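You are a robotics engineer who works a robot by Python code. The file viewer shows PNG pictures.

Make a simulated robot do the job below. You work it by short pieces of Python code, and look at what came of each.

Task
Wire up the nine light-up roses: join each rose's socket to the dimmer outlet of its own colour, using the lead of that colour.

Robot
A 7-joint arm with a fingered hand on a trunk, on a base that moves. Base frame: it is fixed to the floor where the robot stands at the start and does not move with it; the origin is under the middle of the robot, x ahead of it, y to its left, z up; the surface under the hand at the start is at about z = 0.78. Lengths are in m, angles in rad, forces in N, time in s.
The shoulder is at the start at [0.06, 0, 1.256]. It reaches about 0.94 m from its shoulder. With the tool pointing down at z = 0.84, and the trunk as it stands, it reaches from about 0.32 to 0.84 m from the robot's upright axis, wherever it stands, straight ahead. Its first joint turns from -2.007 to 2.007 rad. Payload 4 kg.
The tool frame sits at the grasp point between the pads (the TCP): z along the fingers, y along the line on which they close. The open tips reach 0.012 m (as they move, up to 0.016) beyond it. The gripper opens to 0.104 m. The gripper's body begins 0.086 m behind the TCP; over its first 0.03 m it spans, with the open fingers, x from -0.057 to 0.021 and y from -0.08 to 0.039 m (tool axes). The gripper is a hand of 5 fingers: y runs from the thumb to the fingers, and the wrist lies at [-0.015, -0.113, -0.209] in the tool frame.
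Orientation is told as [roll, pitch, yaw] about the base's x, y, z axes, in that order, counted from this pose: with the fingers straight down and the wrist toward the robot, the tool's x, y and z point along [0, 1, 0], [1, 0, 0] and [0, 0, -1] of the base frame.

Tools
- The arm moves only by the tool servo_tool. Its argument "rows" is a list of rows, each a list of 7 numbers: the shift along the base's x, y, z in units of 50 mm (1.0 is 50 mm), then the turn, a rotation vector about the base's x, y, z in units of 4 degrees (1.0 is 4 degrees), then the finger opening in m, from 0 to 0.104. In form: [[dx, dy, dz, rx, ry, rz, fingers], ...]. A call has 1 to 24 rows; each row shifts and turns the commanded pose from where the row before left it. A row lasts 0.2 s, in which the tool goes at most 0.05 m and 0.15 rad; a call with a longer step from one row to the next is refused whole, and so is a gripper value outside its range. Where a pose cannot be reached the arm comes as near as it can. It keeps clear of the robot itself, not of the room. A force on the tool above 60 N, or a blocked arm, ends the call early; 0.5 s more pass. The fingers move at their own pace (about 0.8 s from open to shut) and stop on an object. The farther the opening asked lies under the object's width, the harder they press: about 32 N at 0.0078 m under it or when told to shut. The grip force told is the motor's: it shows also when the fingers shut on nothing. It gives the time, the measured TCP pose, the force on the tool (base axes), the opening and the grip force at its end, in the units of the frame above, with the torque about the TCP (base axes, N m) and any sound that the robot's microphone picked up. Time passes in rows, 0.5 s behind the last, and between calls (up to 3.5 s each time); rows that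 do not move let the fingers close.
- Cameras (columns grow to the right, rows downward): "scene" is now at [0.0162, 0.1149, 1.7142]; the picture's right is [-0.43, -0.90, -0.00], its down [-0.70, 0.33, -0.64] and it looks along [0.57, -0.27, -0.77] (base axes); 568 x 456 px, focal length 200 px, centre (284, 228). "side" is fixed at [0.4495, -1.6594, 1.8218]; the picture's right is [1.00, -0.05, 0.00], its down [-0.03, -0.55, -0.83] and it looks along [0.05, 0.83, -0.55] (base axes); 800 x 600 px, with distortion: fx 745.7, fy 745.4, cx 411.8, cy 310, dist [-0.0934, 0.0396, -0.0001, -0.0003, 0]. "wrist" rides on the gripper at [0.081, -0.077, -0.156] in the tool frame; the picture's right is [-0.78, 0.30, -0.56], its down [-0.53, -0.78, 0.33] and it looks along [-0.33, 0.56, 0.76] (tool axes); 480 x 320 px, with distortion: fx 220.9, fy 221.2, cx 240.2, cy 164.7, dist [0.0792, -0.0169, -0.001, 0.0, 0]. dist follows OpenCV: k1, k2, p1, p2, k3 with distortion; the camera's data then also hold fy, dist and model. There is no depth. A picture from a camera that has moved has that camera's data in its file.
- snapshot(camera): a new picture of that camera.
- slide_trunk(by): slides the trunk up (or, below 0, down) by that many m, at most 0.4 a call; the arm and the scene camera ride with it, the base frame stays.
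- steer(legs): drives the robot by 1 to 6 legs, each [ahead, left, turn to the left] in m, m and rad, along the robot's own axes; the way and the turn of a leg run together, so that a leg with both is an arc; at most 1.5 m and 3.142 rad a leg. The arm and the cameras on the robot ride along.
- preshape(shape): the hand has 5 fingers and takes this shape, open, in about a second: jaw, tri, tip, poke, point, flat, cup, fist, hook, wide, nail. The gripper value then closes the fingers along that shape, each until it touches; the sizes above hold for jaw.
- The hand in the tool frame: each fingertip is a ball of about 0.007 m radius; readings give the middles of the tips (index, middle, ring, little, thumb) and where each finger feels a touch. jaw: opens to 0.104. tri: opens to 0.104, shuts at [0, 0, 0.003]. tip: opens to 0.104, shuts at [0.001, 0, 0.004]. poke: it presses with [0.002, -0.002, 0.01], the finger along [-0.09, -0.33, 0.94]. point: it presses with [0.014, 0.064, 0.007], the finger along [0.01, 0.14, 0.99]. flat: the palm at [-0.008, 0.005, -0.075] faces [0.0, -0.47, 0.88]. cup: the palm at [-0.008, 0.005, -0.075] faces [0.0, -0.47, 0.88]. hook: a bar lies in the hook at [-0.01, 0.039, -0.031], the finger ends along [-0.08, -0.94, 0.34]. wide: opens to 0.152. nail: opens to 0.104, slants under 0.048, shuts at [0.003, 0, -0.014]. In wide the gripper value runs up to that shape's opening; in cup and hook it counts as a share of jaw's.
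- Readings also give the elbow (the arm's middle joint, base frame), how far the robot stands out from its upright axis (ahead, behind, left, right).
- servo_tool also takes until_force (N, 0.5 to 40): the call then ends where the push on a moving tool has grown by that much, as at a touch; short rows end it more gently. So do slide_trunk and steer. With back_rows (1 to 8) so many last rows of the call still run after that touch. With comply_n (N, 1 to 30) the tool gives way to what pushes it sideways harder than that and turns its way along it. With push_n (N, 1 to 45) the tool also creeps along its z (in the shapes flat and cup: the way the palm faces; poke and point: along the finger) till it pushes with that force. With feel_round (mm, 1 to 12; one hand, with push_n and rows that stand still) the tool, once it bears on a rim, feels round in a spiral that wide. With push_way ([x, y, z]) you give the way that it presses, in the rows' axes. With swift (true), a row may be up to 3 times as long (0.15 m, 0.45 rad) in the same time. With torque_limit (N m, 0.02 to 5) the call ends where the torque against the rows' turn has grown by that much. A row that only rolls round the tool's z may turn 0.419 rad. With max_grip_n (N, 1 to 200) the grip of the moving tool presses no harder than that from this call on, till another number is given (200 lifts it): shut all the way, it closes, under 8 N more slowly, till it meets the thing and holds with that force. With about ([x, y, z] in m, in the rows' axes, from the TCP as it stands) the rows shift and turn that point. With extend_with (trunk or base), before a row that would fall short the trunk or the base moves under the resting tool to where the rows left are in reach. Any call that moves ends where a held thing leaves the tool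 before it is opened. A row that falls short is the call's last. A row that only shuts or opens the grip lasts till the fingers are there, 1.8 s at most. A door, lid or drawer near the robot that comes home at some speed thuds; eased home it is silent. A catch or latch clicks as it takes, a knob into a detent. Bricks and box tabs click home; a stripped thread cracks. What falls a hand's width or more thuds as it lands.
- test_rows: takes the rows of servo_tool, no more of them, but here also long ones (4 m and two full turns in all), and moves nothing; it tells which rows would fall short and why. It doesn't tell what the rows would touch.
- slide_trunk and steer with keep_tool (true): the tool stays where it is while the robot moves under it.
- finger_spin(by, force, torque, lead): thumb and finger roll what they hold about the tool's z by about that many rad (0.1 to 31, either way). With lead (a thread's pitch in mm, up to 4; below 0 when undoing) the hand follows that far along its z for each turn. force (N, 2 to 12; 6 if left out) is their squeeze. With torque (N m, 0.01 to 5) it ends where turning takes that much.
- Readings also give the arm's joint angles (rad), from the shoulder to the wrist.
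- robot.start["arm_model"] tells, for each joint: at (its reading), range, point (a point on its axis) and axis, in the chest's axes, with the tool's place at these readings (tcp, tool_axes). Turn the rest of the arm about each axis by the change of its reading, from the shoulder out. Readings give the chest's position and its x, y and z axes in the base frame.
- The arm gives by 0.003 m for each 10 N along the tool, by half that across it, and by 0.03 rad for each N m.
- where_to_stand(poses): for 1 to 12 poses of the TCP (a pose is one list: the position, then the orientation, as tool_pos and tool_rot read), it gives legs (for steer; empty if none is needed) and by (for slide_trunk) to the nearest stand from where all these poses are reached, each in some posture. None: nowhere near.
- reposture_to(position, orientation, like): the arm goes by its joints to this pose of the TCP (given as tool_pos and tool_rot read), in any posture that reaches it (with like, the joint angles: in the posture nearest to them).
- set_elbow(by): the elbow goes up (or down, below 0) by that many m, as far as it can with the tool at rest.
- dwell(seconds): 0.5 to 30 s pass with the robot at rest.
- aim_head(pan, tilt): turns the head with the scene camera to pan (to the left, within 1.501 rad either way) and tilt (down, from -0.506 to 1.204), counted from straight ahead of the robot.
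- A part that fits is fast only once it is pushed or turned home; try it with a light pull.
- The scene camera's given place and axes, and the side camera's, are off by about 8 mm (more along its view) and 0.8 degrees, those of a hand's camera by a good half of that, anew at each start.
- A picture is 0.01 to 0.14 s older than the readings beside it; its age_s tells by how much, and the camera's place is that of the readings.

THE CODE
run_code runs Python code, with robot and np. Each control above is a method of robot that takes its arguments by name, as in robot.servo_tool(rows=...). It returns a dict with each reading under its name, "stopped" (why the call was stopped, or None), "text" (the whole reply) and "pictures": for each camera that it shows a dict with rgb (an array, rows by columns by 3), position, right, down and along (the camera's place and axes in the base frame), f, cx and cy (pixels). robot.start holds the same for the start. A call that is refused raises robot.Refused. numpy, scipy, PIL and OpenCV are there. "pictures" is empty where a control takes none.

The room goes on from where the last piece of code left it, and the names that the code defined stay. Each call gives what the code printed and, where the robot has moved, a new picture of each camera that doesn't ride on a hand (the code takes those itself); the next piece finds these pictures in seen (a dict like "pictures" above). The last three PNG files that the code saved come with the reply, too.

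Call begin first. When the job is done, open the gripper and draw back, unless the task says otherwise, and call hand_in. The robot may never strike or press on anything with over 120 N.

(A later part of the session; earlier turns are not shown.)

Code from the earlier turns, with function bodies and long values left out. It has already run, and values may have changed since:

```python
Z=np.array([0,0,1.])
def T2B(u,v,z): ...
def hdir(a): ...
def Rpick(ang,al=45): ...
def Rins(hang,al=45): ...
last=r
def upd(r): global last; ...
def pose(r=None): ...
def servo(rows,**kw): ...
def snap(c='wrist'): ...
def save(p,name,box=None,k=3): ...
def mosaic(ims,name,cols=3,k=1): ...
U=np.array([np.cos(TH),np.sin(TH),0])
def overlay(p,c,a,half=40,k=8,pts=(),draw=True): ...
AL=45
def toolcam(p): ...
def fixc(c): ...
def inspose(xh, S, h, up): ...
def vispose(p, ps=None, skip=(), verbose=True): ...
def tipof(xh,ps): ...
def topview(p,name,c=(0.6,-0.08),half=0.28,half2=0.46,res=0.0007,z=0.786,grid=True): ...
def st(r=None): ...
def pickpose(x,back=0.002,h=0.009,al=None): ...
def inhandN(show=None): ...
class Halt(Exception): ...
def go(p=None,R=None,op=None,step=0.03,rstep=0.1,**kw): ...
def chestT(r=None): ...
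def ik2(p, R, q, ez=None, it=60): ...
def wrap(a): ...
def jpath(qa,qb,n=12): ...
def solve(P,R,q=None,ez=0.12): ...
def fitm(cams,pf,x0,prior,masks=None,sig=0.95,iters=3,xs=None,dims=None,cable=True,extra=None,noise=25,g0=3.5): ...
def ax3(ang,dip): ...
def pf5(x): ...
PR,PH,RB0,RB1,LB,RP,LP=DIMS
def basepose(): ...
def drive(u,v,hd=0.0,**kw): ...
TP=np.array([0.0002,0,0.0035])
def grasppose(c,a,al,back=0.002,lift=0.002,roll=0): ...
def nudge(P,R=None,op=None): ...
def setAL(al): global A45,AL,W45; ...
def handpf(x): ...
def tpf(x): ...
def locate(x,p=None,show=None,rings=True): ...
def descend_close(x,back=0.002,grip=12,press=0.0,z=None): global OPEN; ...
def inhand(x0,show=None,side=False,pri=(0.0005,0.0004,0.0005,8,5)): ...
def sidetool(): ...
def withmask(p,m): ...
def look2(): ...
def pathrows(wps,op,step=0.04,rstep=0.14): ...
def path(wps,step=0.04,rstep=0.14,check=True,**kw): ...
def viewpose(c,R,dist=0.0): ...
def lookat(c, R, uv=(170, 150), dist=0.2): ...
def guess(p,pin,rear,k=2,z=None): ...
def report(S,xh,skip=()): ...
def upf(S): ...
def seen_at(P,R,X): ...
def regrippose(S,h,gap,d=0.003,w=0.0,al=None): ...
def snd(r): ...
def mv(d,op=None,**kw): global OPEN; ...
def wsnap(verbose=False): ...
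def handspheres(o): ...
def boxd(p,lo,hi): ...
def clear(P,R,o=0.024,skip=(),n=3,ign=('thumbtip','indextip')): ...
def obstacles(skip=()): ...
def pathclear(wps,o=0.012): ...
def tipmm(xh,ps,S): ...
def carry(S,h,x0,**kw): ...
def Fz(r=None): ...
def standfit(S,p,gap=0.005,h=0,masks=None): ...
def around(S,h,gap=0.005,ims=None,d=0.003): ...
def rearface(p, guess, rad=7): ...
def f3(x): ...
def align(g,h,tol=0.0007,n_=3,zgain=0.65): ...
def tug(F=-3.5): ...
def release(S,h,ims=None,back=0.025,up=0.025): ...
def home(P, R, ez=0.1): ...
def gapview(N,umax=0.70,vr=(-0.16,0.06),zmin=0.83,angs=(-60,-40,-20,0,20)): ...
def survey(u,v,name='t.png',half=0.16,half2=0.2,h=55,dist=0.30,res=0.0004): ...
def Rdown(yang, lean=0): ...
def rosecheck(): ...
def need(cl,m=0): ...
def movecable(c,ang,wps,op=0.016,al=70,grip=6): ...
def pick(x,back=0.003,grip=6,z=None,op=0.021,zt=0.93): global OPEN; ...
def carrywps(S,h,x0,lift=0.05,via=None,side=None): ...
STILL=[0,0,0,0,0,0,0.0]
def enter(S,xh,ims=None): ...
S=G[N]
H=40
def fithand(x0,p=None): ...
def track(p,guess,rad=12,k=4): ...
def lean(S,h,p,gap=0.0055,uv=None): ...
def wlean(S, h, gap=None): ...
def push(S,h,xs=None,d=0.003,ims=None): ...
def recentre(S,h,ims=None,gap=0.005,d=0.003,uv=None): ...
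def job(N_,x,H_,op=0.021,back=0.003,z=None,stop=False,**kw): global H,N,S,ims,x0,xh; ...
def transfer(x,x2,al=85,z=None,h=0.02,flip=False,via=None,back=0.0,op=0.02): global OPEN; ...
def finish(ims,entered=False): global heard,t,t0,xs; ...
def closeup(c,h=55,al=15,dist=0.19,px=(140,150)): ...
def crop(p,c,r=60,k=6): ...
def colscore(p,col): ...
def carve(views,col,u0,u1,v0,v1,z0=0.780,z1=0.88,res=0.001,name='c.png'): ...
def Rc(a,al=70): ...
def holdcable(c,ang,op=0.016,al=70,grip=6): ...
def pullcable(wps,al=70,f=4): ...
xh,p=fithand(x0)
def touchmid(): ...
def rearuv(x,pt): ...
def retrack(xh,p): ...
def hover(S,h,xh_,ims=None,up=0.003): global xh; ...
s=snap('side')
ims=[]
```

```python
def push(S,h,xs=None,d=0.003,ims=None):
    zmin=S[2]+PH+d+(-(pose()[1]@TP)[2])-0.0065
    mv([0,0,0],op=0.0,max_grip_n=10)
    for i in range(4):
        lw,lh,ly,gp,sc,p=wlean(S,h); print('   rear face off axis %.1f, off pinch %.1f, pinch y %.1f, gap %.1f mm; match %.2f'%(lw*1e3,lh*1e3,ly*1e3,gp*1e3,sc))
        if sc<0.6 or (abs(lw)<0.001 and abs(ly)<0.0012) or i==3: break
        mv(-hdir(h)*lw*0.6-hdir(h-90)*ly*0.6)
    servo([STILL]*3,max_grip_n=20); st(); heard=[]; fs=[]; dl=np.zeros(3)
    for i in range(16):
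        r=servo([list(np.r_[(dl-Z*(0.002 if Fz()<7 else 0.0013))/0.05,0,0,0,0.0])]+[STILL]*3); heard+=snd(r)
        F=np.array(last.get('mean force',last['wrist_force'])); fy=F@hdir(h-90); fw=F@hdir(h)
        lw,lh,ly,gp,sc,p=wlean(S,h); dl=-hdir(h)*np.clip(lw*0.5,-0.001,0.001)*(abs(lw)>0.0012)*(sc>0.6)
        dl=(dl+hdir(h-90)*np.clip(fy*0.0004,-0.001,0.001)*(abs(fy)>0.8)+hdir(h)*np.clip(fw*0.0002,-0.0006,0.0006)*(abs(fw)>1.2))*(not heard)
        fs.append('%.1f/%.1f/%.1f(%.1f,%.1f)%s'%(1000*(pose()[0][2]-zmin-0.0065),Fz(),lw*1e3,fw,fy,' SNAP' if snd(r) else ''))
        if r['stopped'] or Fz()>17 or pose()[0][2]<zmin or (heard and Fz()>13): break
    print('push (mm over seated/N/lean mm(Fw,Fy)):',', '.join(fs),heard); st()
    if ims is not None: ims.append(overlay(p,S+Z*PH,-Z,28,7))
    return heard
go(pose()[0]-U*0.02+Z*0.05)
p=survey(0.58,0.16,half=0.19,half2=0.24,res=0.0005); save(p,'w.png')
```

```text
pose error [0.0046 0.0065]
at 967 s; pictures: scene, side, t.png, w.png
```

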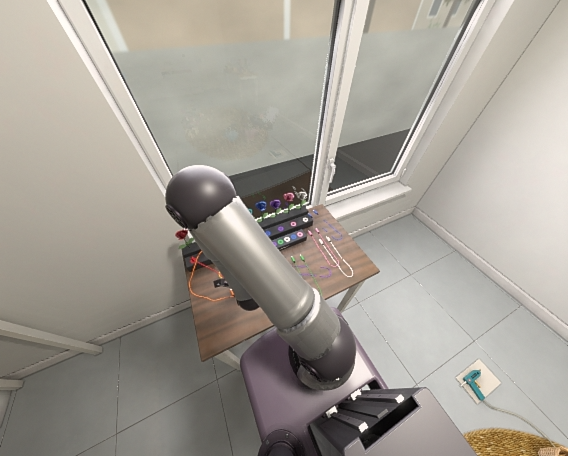

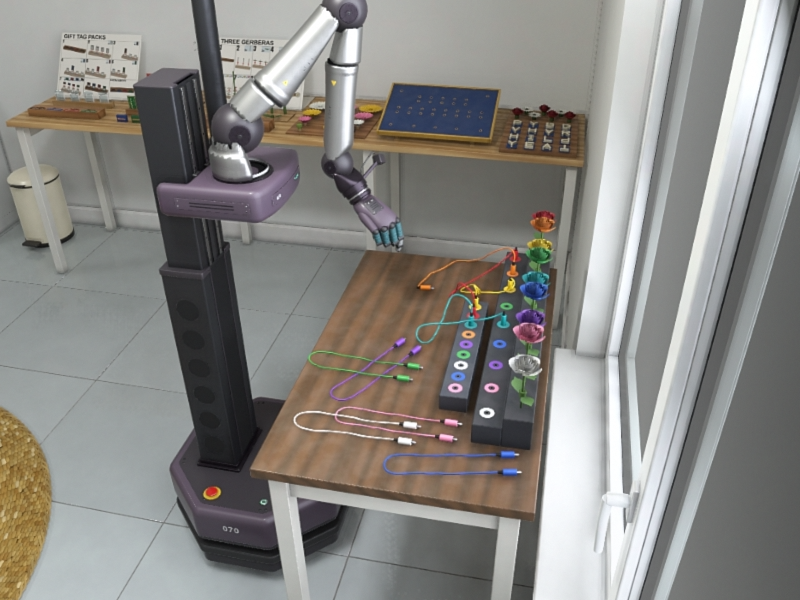

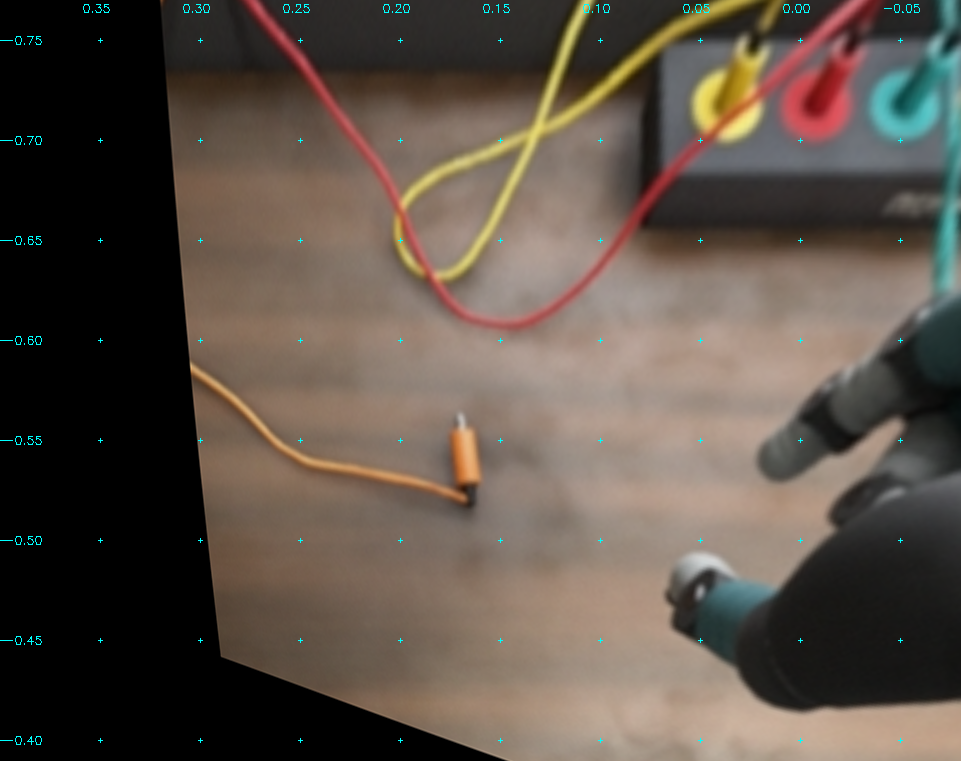

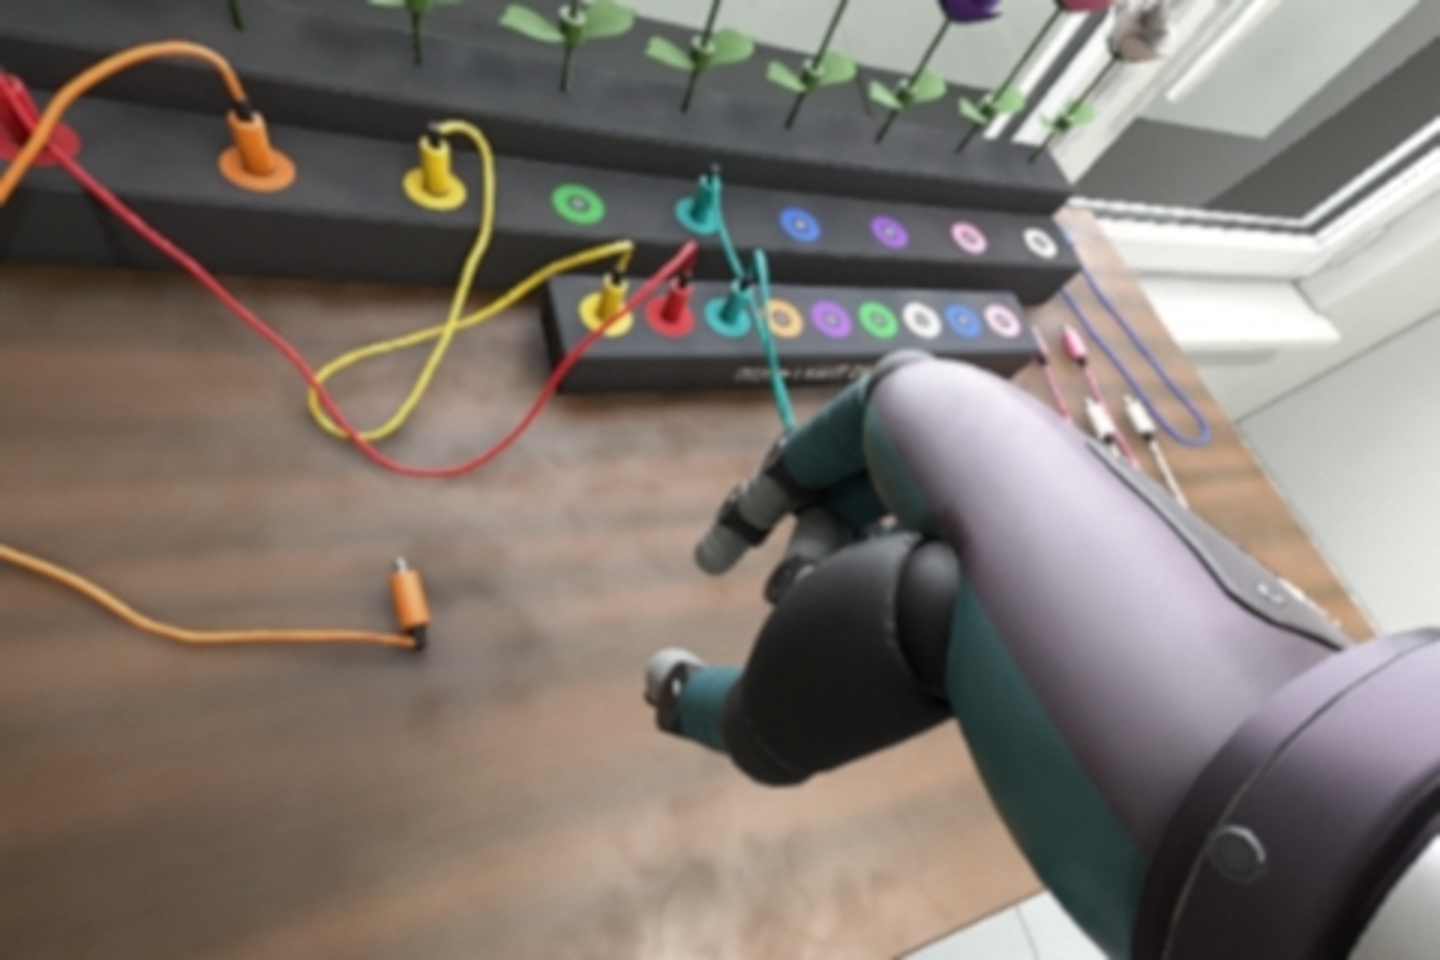

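```python
x=locate([0.54,0.168,8],p,rings=False)
def viapt(u,v,z,h,f=1.0): return (T2B(u,v,z),Rins(h,AL) if f==1.0 else None,0.035)
job(('d','orange'),x,70,back=0.0025,via=[(T2B(0.56,-0.03,0.905),Rins(60,AL),0.035),(T2B(0.62,-0.10,0.915),Rins(70,AL),0.035)])
```

```text
located [0.5409 0.1675 7.6322] [0.5403 0.1674 6.4997] 7.2
clearance (7, 'indextip', 'dimmer')
clearance (8, 'indexDIP', 'table')
clearance (28, 'indexDIP', 'table')
STOPPED: stopped in row 11: the force on the tool changed by as much as was asked; the commanded pose now lies on the row's line, as far along as the tool got
t 976.1 uvz [0.5341 0.1672 0.7893] F [-0.5  1.1  0.2] op 0.0208 grip 0.1 tips [[-0.0002, 0.017, 0.0037], [-0.0002, -0.0194, 0.0031]] touch [None, None, None, None, [0.0027, -0.0217, 0.0122]] 
t 977.4 uvz [0.5342 0.1673 0.7897] F [-0.   0.1  0.9] op 0.0065 grip 3.1 tips [[0.0012, 0.0126, 0.0038], [-0.0001, -0.0114, 0.003]] touch [[0.0008, 0.0076, 0.0066], None, None, None, [0.0013, -0.0047, 0.0031]] 
at the pick w,y,d [ 0.0003 -0.0007  0.0032]
clearance (14, 'indexDIP', 'table')
t 985.2 uvz [ 0.6728 -0.108   0.8672] F [-0.3  1.  -0.5] op 0.0069 grip 2.7 tips [[0.0012, 0.0126, 0.0038], [-0.0001, -0.0114, 0.003]] touch [[0.0013, 0.0062, 0.0043], None, None, None, [0.0008, -0.0048, 0.0029]] 
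in hand [ 0.0012  0.0005  0.0032 38.0894  0.1985] 12.4
   tracked: y 0.6 mm (touch mid 0.9), angle 36.9, match 0.99
   hover 2 rings; tip [-0.1  0.6  2.4] readings [1.  1.1 3. ]
t 986.5 uvz [ 0.6875 -0.0732  0.8519] F [ 0.1  0.2 -0.2] op 0.0069 grip 2.9 tips [[0.0012, 0.0126, 0.0038], [-0.0001, -0.0114, 0.003]] touch [[0.0009, 0.0069, 0.0049], None, None, None, [0.0014, -0.0051, 0.0022]] 
   touch  tip [-0.1  0.5 -2. ] F [-0.6 -0.7 -0.1] grip 3.1 []
   4N     tip [ 0.2  0.  -4.3] F [-0.4 -0.4  2.2] grip 6.0 []
   6.5N   tip [ 0.5  0.1 -6. ] F [-0.6 -0.4  4.4] grip 7.6 []
   lean w,y deg [3.7 1.6] match 0.94
   pinch off by w,y,z [3.1 0.6 2.1]
   pinch off by w,y,z [1.7 0.5 0.8]
   pinch off by w,y,z [ 0.5 -0.4  0.6]
   rear face off axis 0.2, off pinch -2.0, pinch y 0.6, gap 7.7 mm; match 0.96
t 997.8 uvz [ 0.6896 -0.072   0.8433] F [-0.5  0.6 -0.3] op 0.0065 grip 20.0 tips [[0.0027, 0.0104, 0.0034], [0.0, -0.0119, 0.0022]] touch [[0.0013, 0.006, 0.0038], None, None, None, [0.0004, -0.0057, 0.0018]] 
push (mm over seated/N/lean mm(Fw,Fy)): 3.0/0.6/-0.1(-0.0,-0.2), 2.5/5.2/0.3(-0.1,-0.1), 2.1/7.1/-0.5(0.2,-0.1), 0.4/7.5/-0.5(0.0,0.6), -0.0/9.4/0.1(0.2,0.7), -0.7/11.7/-0.7(0.2,0.2), -2.4/9.9/-0.6(0.3,-0.9) SNAP, -2.4/8.5/-0.3(0.0,0.2), -2.9/12.6/-0.1(-0.2,-2.5), -4.6/14.7/0.1(0.7,-1.7) ['heard: snap']
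t 1006.9 uvz [ 0.69   -0.072   0.8351] F [-1.3  1.2 14.7] op 0.0069 grip 19.6 tips [[0.0019, 0.008, 0.0031], [0.001, -0.0134, 0.0031]] touch [[0.0001, 0.0031, 0.0029], None, None, None, [0.0, -0.0078, 0.0021]] 
DONE 8 ('d', 'orange')
at 1011 s; pictures: scene, side, m.png
```

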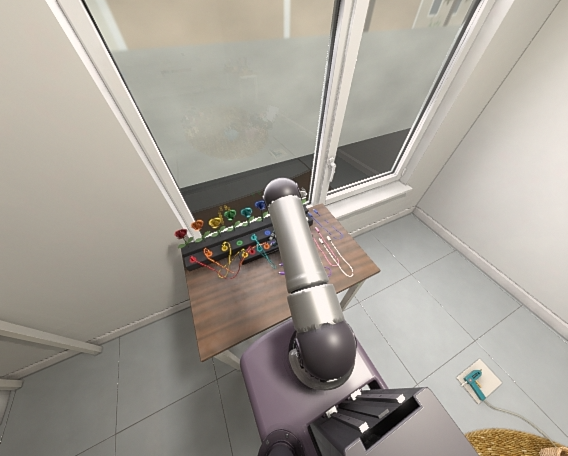

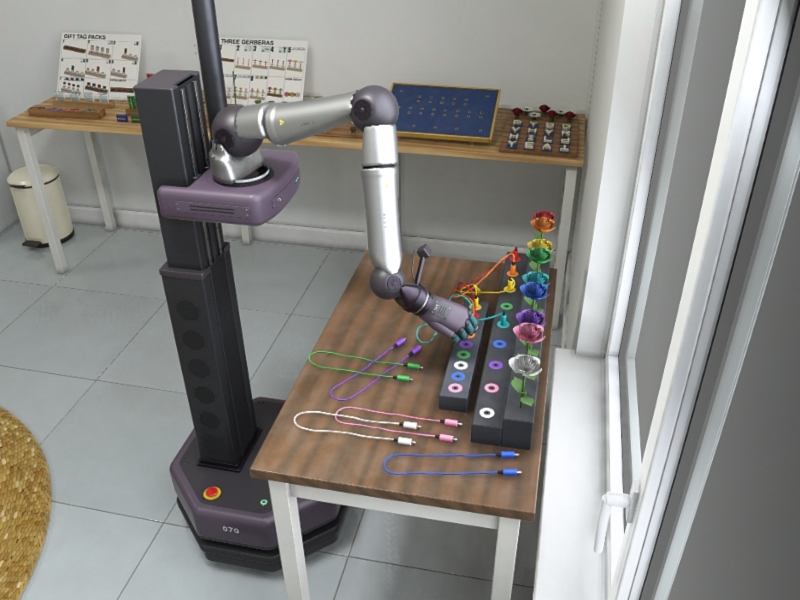

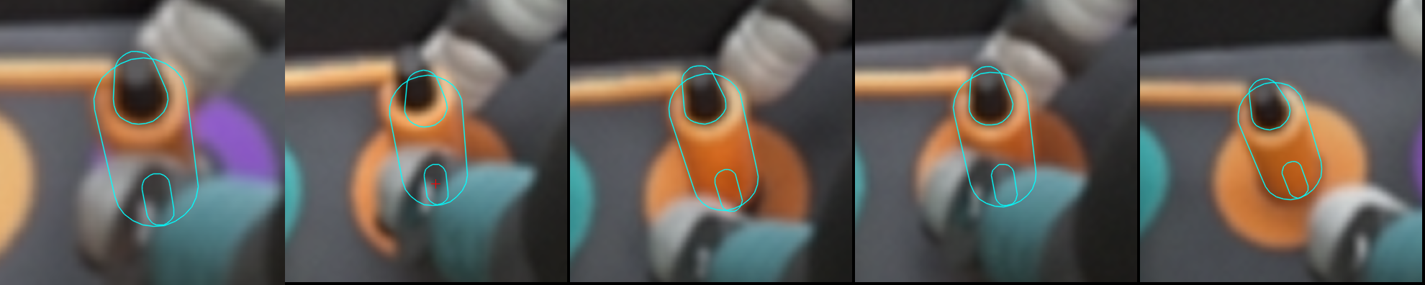

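```python
go(pose()[0]-U*0.02+Z*0.06)
go(T2B(0.58,-0.05,0.97),Rins(55,15),rstep=0.14,step=0.045)
drive(0.07,-0.27)
p=survey(0.56,-0.12,half=0.21,half2=0.25,res=0.0005); save(p,'w.png')
```

```text
base (array([ 0.07  , -0.2645]), np.float64(0.003658786462544028)) None
at 1017 s; pictures: scene, side, t.png, w.png
```

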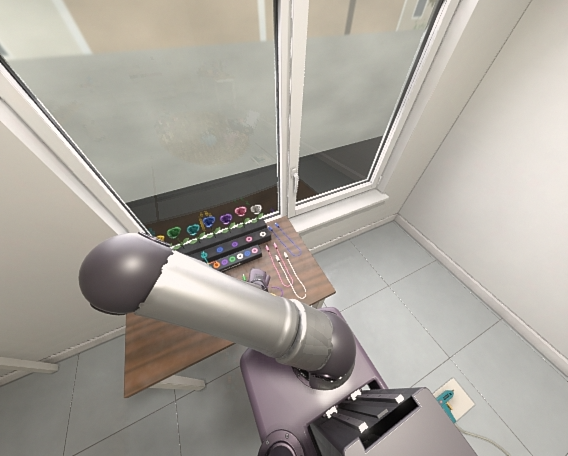

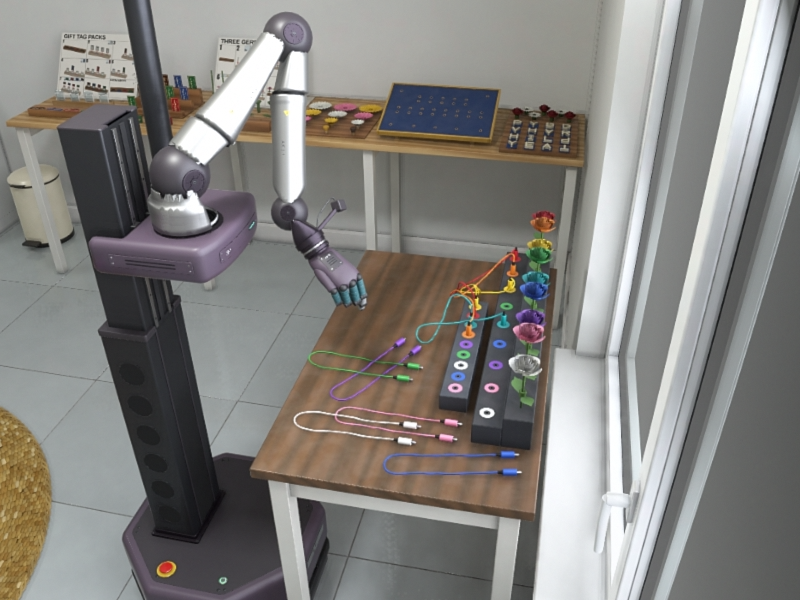

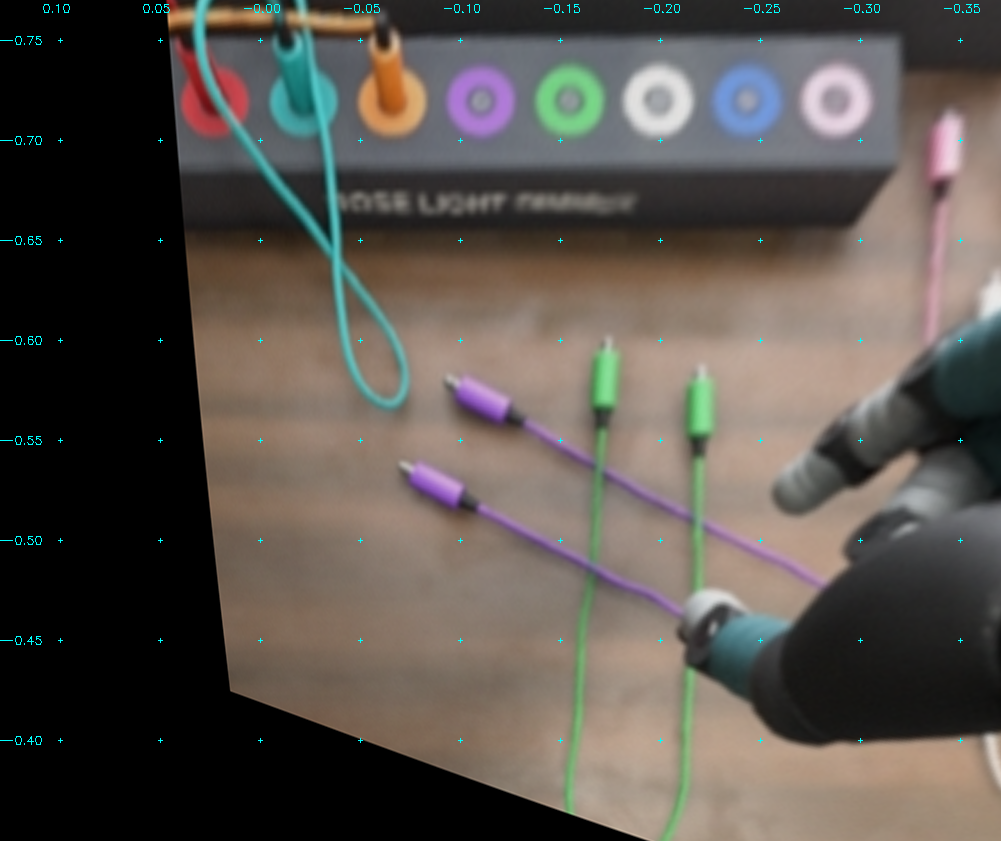

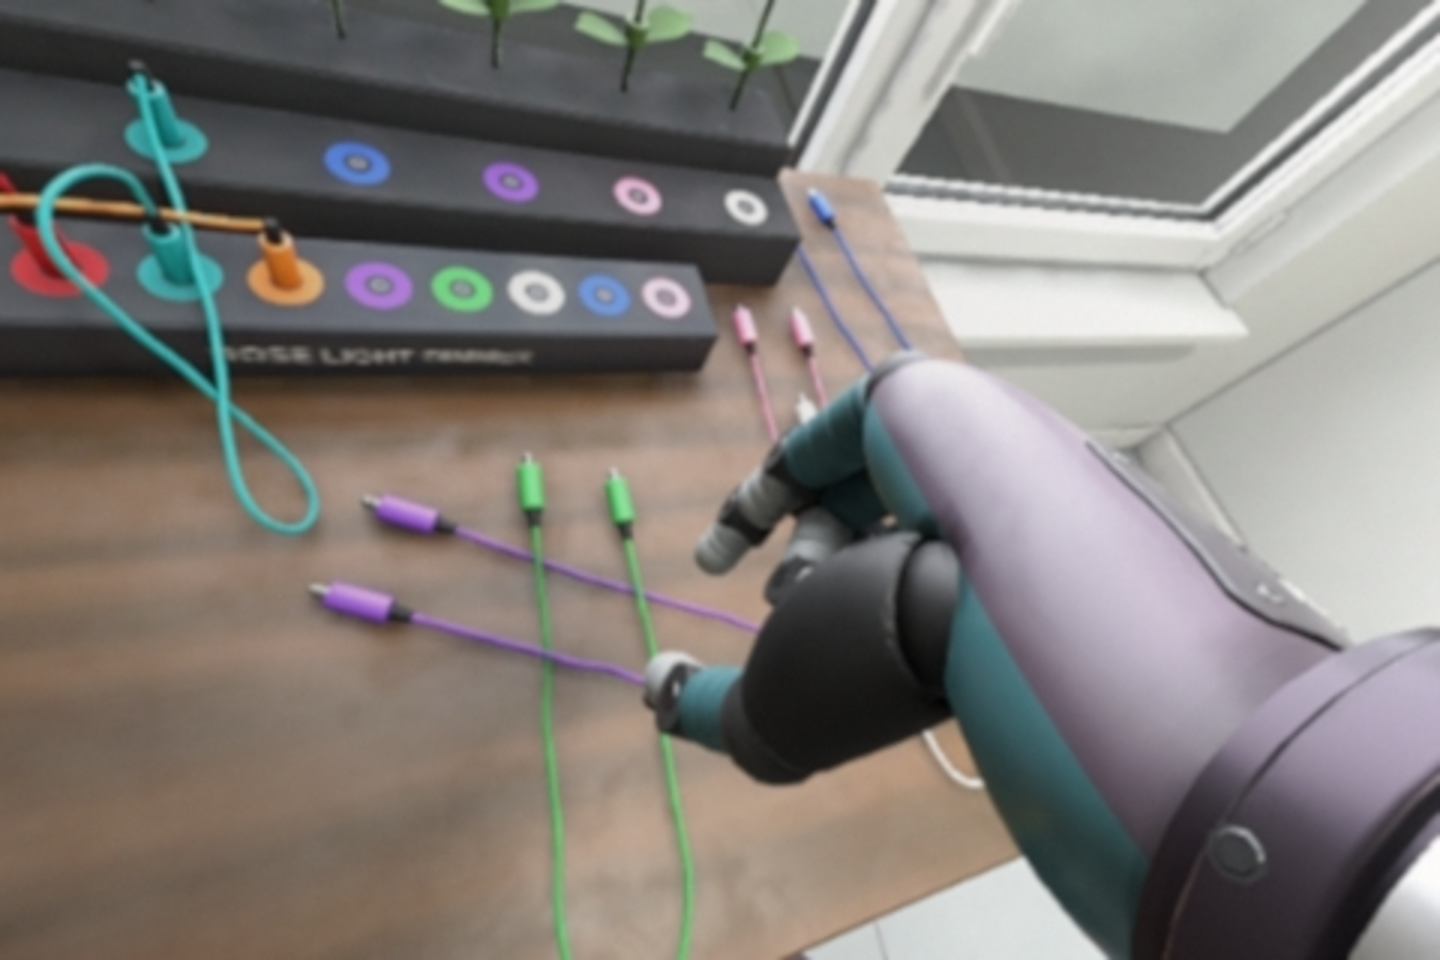

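```python
sh=[]
XP1=locate([0.570,-0.112,62],p,rings=False,show=sh); XP2=locate([0.528,-0.089,62],p,rings=False,show=sh)
XG1=locate([0.579,-0.172,-3],p,rings=False,show=sh); XG2=locate([0.566,-0.219,-3],p,rings=False,show=sh)
p2=survey(0.48,-0.24,half=0.16,half2=0.16,res=0.0004,name='t2.png',dist=0.27)
p3=survey(0.56,-0.40,half=0.22,half2=0.2,res=0.0005,name='t3.png')
p4=survey(0.73,-0.42,half=0.17,half2=0.17,res=0.0004,name='t4.png')
```

```text
located [ 0.5694 -0.1113 62.3473] [ 0.5676 -0.1113 62.2012] 6.8
located [ 0.5271 -0.0881 61.7299] [ 0.5268 -0.0888 58.0426] 7.2
located [ 0.5794 -0.1722 -3.3474] [ 0.5779 -0.172  -5.4092] 4.6
located [ 0.5649 -0.2198 -0.2692] [ 0.564  -0.2194 -3.2897] 4.6
Traceback (most recent call last):
  File "code112", line 4, in <module>
    p2=survey(0.48,-0.24,half=0.16,half2=0.16,res=0.0004,name='t2.png',dist=0.27)
  File "code68", line 7, in survey
    go(P,R,rstep=0.14,step=0.045); p=wsnap()[0]; topview(p,name,(u,v),half,half2,res,z=ZA); return p
    ~~^^^^^^^^^^^^^^^^^^^^^^^^^^^
  File "code23", line 6, in go
    if not t.startswith('every row'): raise Halt(t.split('\n')[0])
                                      ^^^^^^^^^^^^^^^^^^^^^^^^^^^^
Halt: would fall short: row 2 (row 2: the arm would meet the robot's body; short by 0.053 m and 0.0 rad; the last pose is in reach with the trunk moved by 0.15 m; with extend_with the robot looks for a place from which the rows are in reach)
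at 1017 s; pictures: scene, side
```

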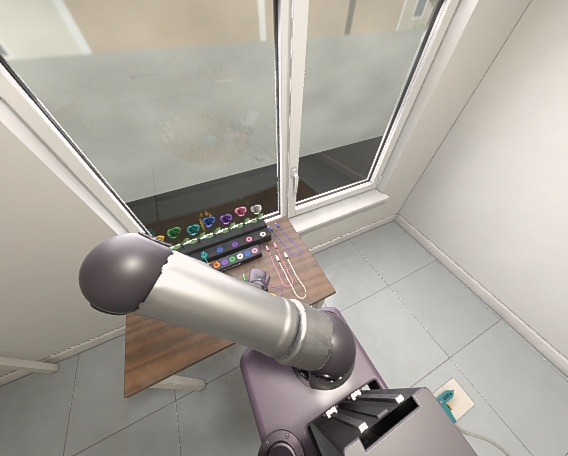

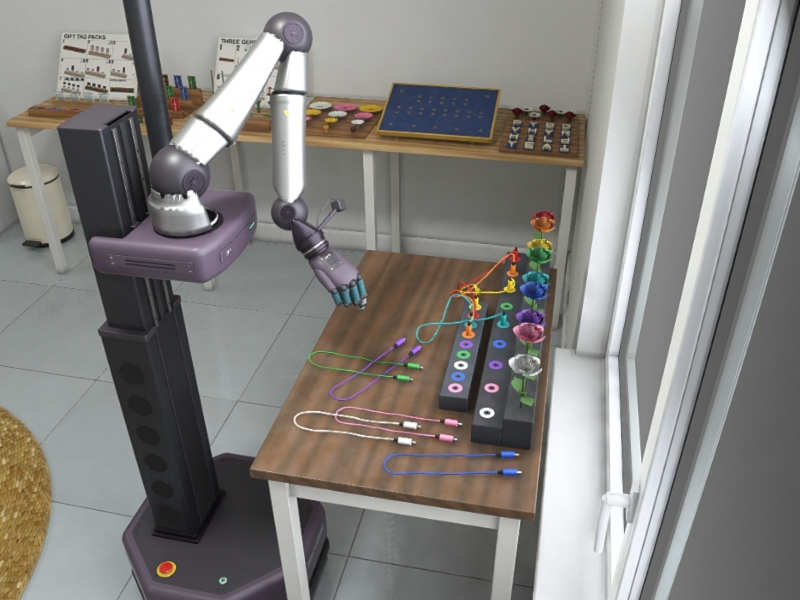

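```python
R=Rins(70,5)
go(T2B(0.53,-0.30,0.88),R,rstep=0.14,step=0.045); p2=wsnap()[0]; topview(p2,'t2.png',(0.50,-0.20),0.10,0.12,0.00025,z=0.783)
p3=survey(0.58,-0.40,half=0.22,half2=0.2,res=0.0005,name='t3.png')
p4=survey(0.73,-0.42,half=0.17,half2=0.17,res=0.0004,name='t4.png')
```

```text
at 1023 s; pictures: scene, side, t2.png, t3.png, t4.png
```

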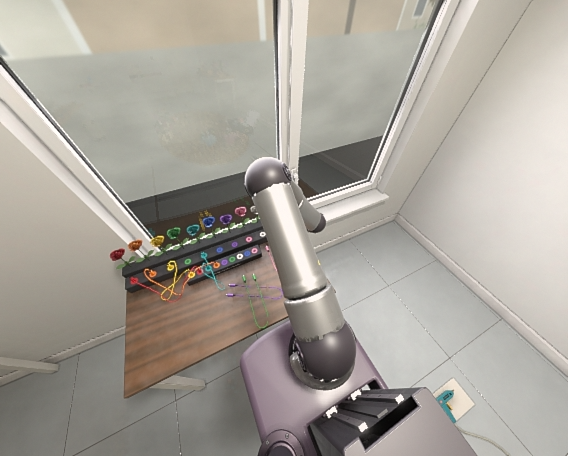

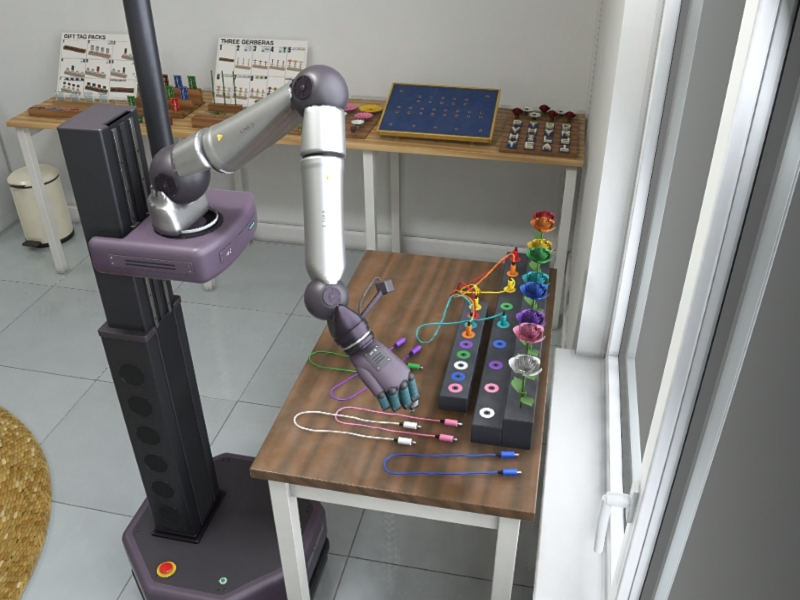

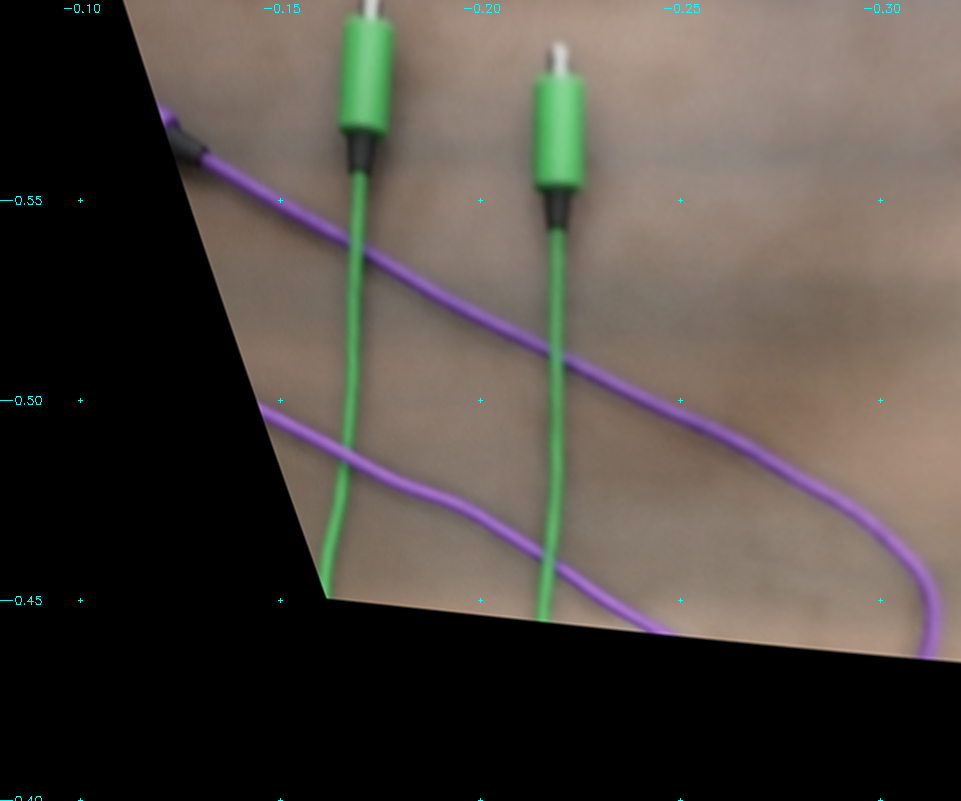

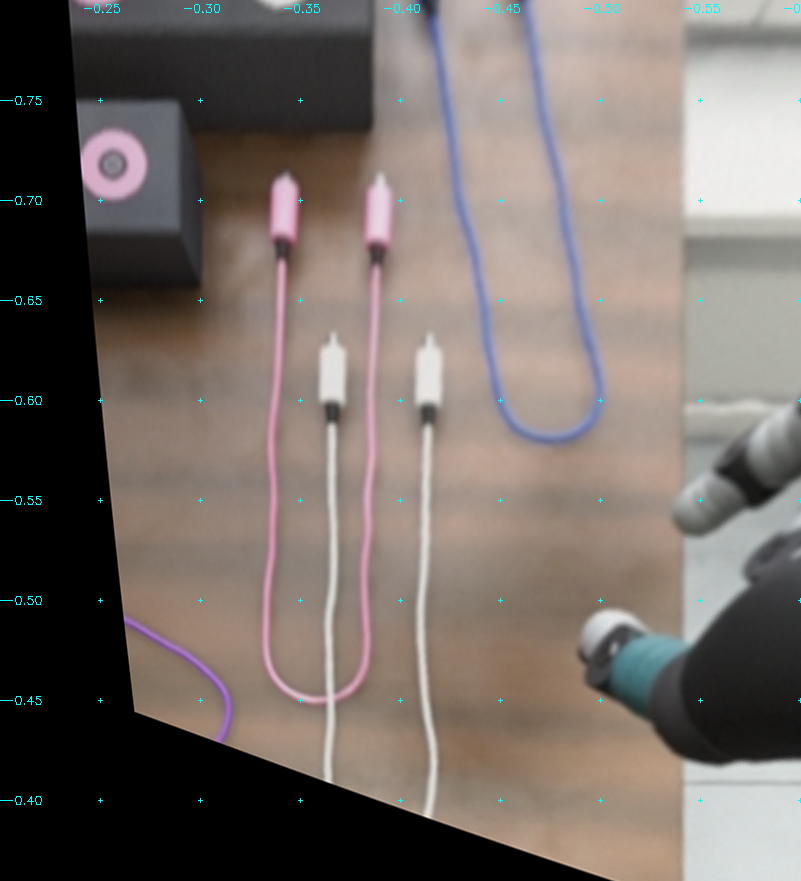

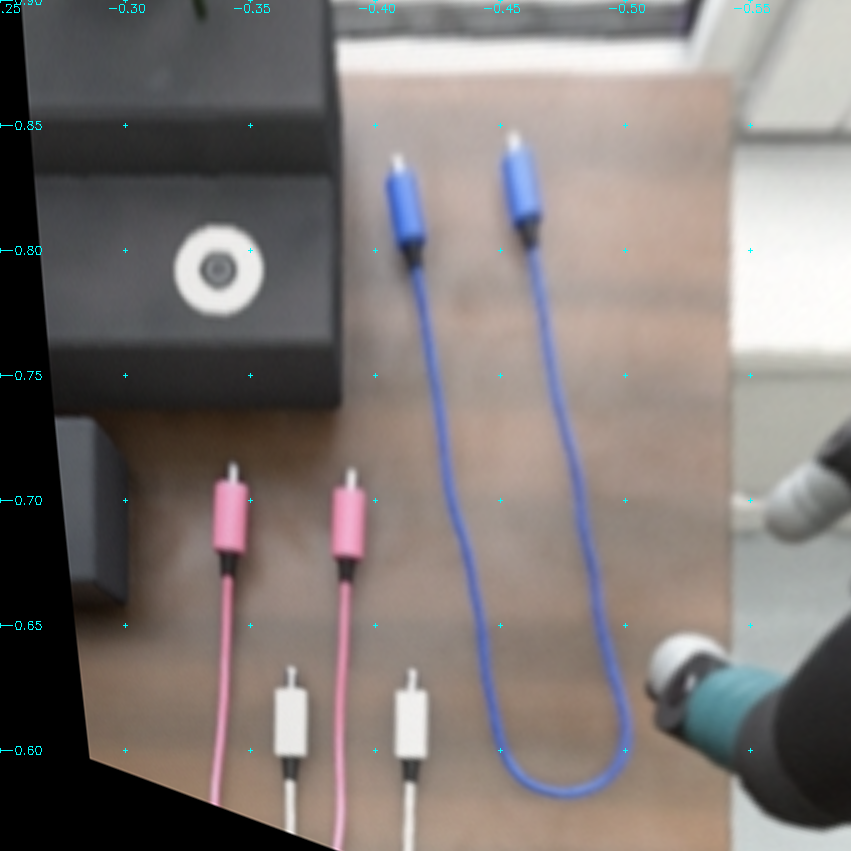

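```python
go(T2B(0.58,-0.25,0.96),Rpick(0,70),rstep=0.14,step=0.045)
transfer(XG2,[0.52,0.05,15],al=75,h=0.045,via=T2B(0.51,-0.09,0),back=0.002)
go(np.r_[pose()[0][:2],0.95])
p=survey(0.56,-0.08,half=0.23,half2=0.25,res=0.0005)
```

```text
clearance (14, 'indexDIP', 'table')
clearance (14, 'indexDIP', 'table')
clearance (29, 'indexDIP', 'table')
STOPPED: stopped in row 9: the force on the tool changed by as much as was asked; the commanded pose now lies on the row's line, as far along as the tool got
t 1033.3 uvz [ 0.5622 -0.2209  0.7935] F [ 0.5 -0.4  0.4] op 0.0196 grip 0.1 tips [[0.0001, 0.0172, 0.004], [0.0, -0.0179, 0.0032]] touch None 
clearance (18, 'indexDIP', 'table')
t 1034.8 uvz [ 0.5626 -0.2223  0.7931] F [0.4 0.5 1.6] op 0.0073 grip 6.1 tips [[0.0009, 0.0097, 0.0036], [0.0002, -0.0122, 0.0029]] touch [[0.0021, 0.0066, 0.0069], None, None, None, [0.0009, -0.0063, 0.0037]] 
STOPPED: stopped in row 11: the held thing left the tool; the commanded pose is now the measured one
Traceback (most recent call last):
  File "code114", line 2, in <module>
    transfer(XG2,[0.52,0.05,15],al=75,h=0.045,via=T2B(0.51,-0.09,0),back=0.002)
    ~~~~~~~~^^^^^^^^^^^^^^^^^^^^^^^^^^^^^^^^^^^^^^^^^^^^^^^^^^^^^^^^^^^^^^^^^^^
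  File "code84", line 20, in transfer
    r=path(wps,check=False); st()
  File "code41", line 15, in path
    if r['stopped'] and 'until_force' not in kw: raise Halt(r['stopped'])
                                                 ^^^^^^^^^^^^^^^^^^^^^^^^
Halt: stopped in row 11: the held thing left the tool; the commanded pose is now the measured one
at 1037 s; pictures: scene, side
```

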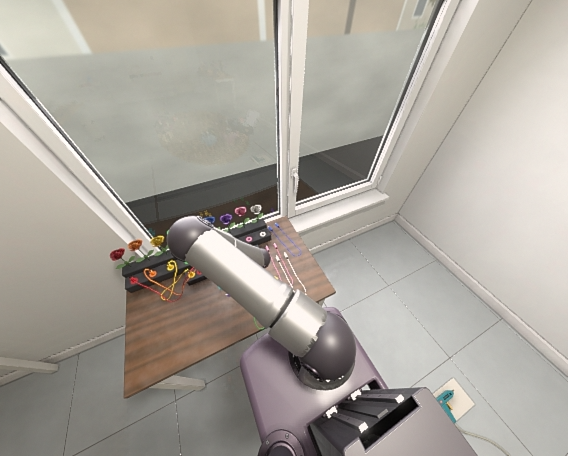

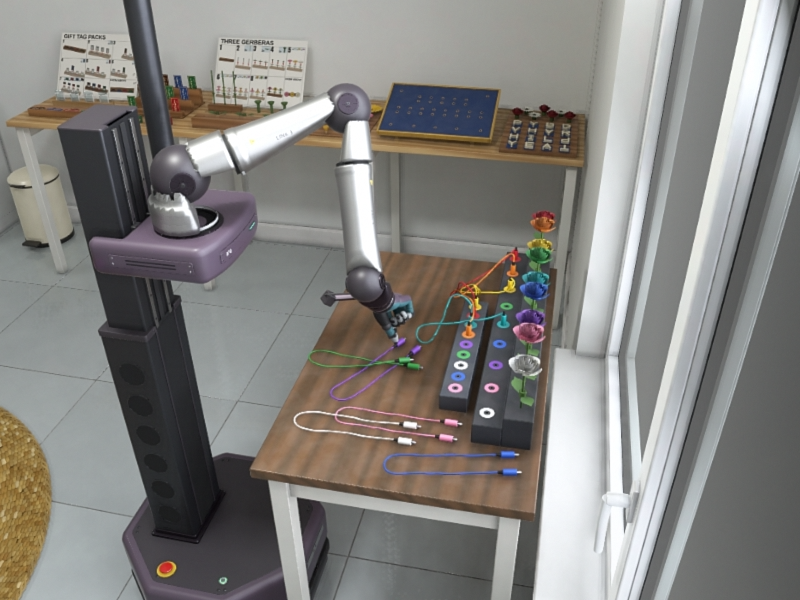

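```python
mv([0,0,0],op=0.021)
go(np.r_[pose()[0][:2],0.95])
p=survey(0.56,-0.15,half=0.12,half2=0.14,res=0.0003,dist=0.26)
```

```text
at 1044 s; pictures: scene, side, t.png
```

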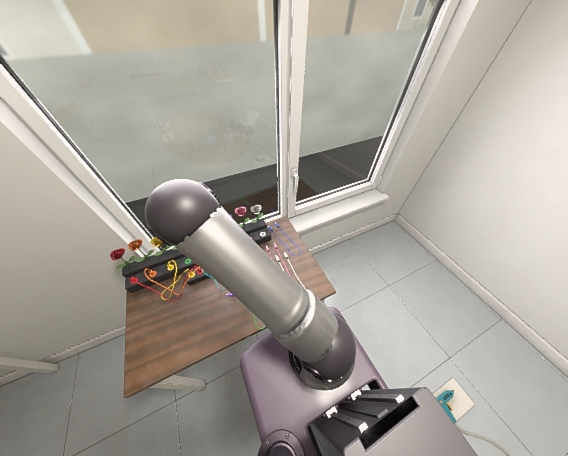

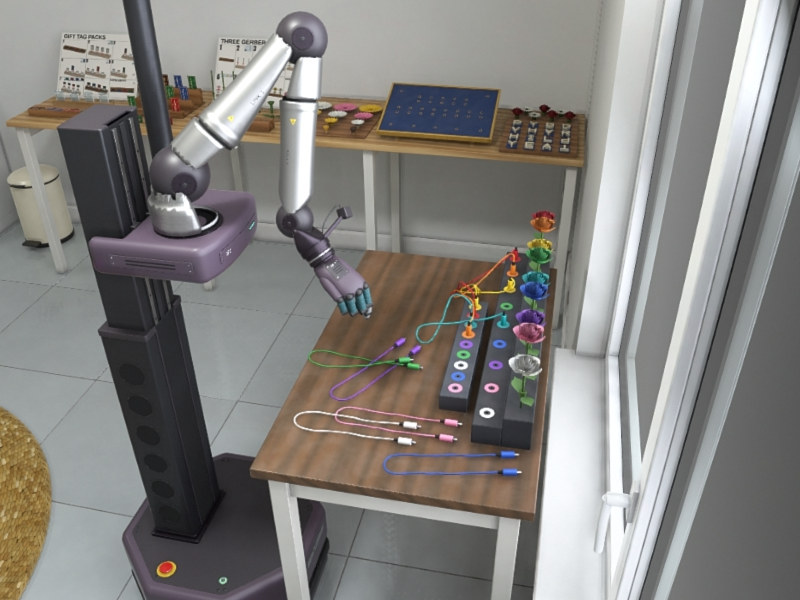

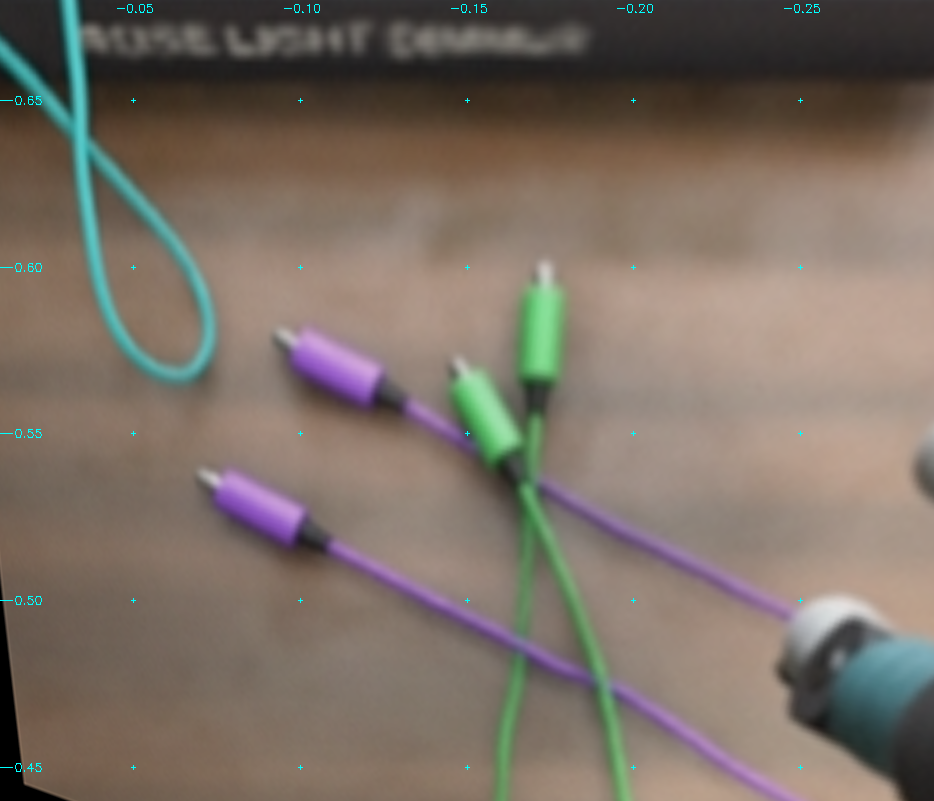

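```python
drive(0.01,-0.25)
holdcable(T2B(0.501,-0.184,0.7885),20,al=50,op=0.012)
a=snap()['rgb']
pullcable([(0.499,-0.184,0.81,20)],al=50)
mosaic([a,snap()['rgb']],'m.png',2,k=1.6)
```

```text
base (array([ 0.0177, -0.2519]), np.float64(0.004658786462544029)) None
clearance (11, 'indexDIP', 'table')
t 1054.1 uvz [ 0.4974 -0.1862  0.7924] F [-0.1  0.8  3.7] op 0.0 grip 4.4 tips [[0.001, 0.0067, 0.0056], [0.0003, -0.0059, 0.004]] touch [None, None, None, None, [0.0034, -0.0109, 0.013]] 
clearance (14, 'indexDIP', 'table')
t 1055.5 uvz [ 0.4981 -0.1833  0.8111] F [0.6 0.5 0.3] op 0.0 grip 3.2 tips [[0.0008, 0.0053, 0.005], [-0.0008, -0.0085, 0.0035]] touch None
at 1056 s; pictures: scene, side, m.png
```

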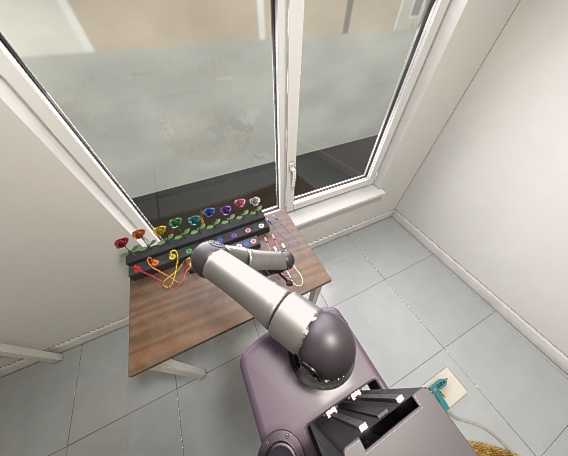

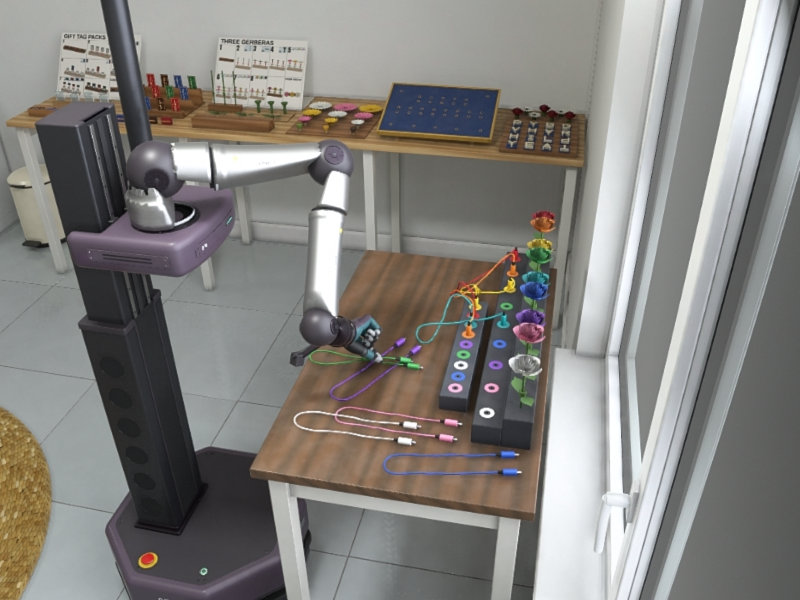

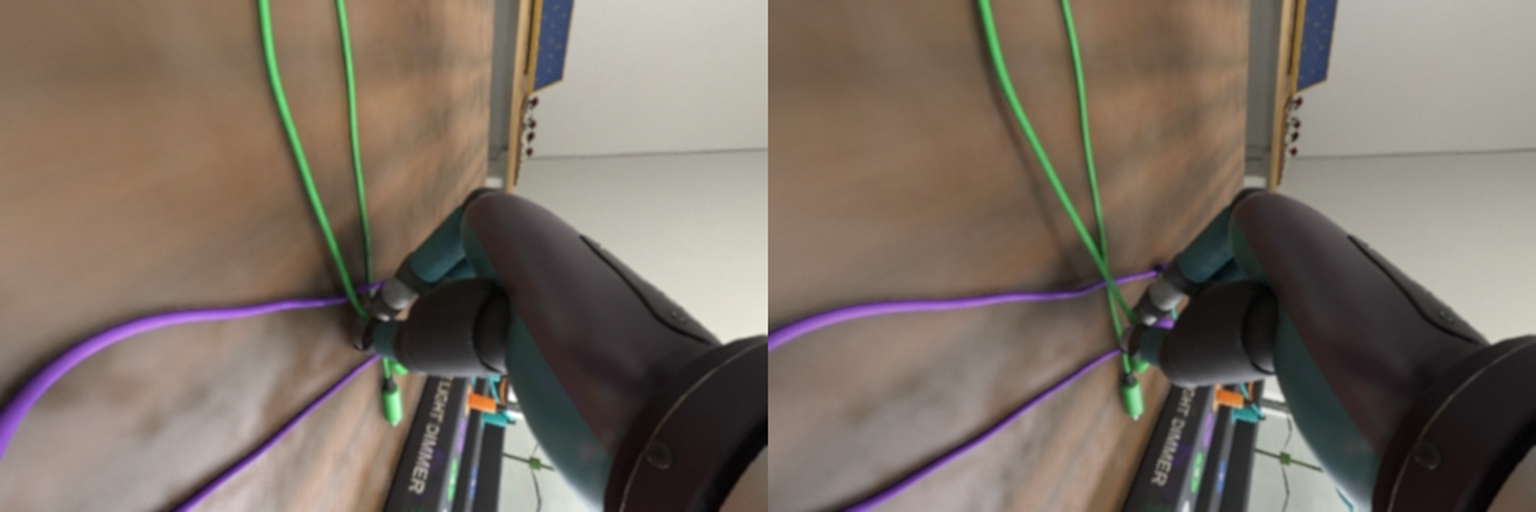

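```python
pullcable([(0.485,-0.18,0.865,20),(0.47,-0.06,0.87,15),(0.50,0.06,0.865,10),(0.47,0.055,0.82,5),(0.445,0.05,0.797,5)],al=50,f=5)
mv([0,0,0],op=0.021); go(np.r_[pose()[0][:2],0.95],step=0.02)
p=survey(0.54,-0.06,half=0.22,half2=0.25,res=0.0005)
```

```text
clearance (19, 'indexDIP', 'table')
t 1072.4 uvz [0.442  0.0484 0.8006] F [-0.2 -0.1 -0.7] op 0.0 grip 2.5 tips [[0.0014, 0.005, 0.0039], [-0.0008, -0.0085, 0.0035]] touch None
at 1080 s; pictures: scene, side, t.png
```

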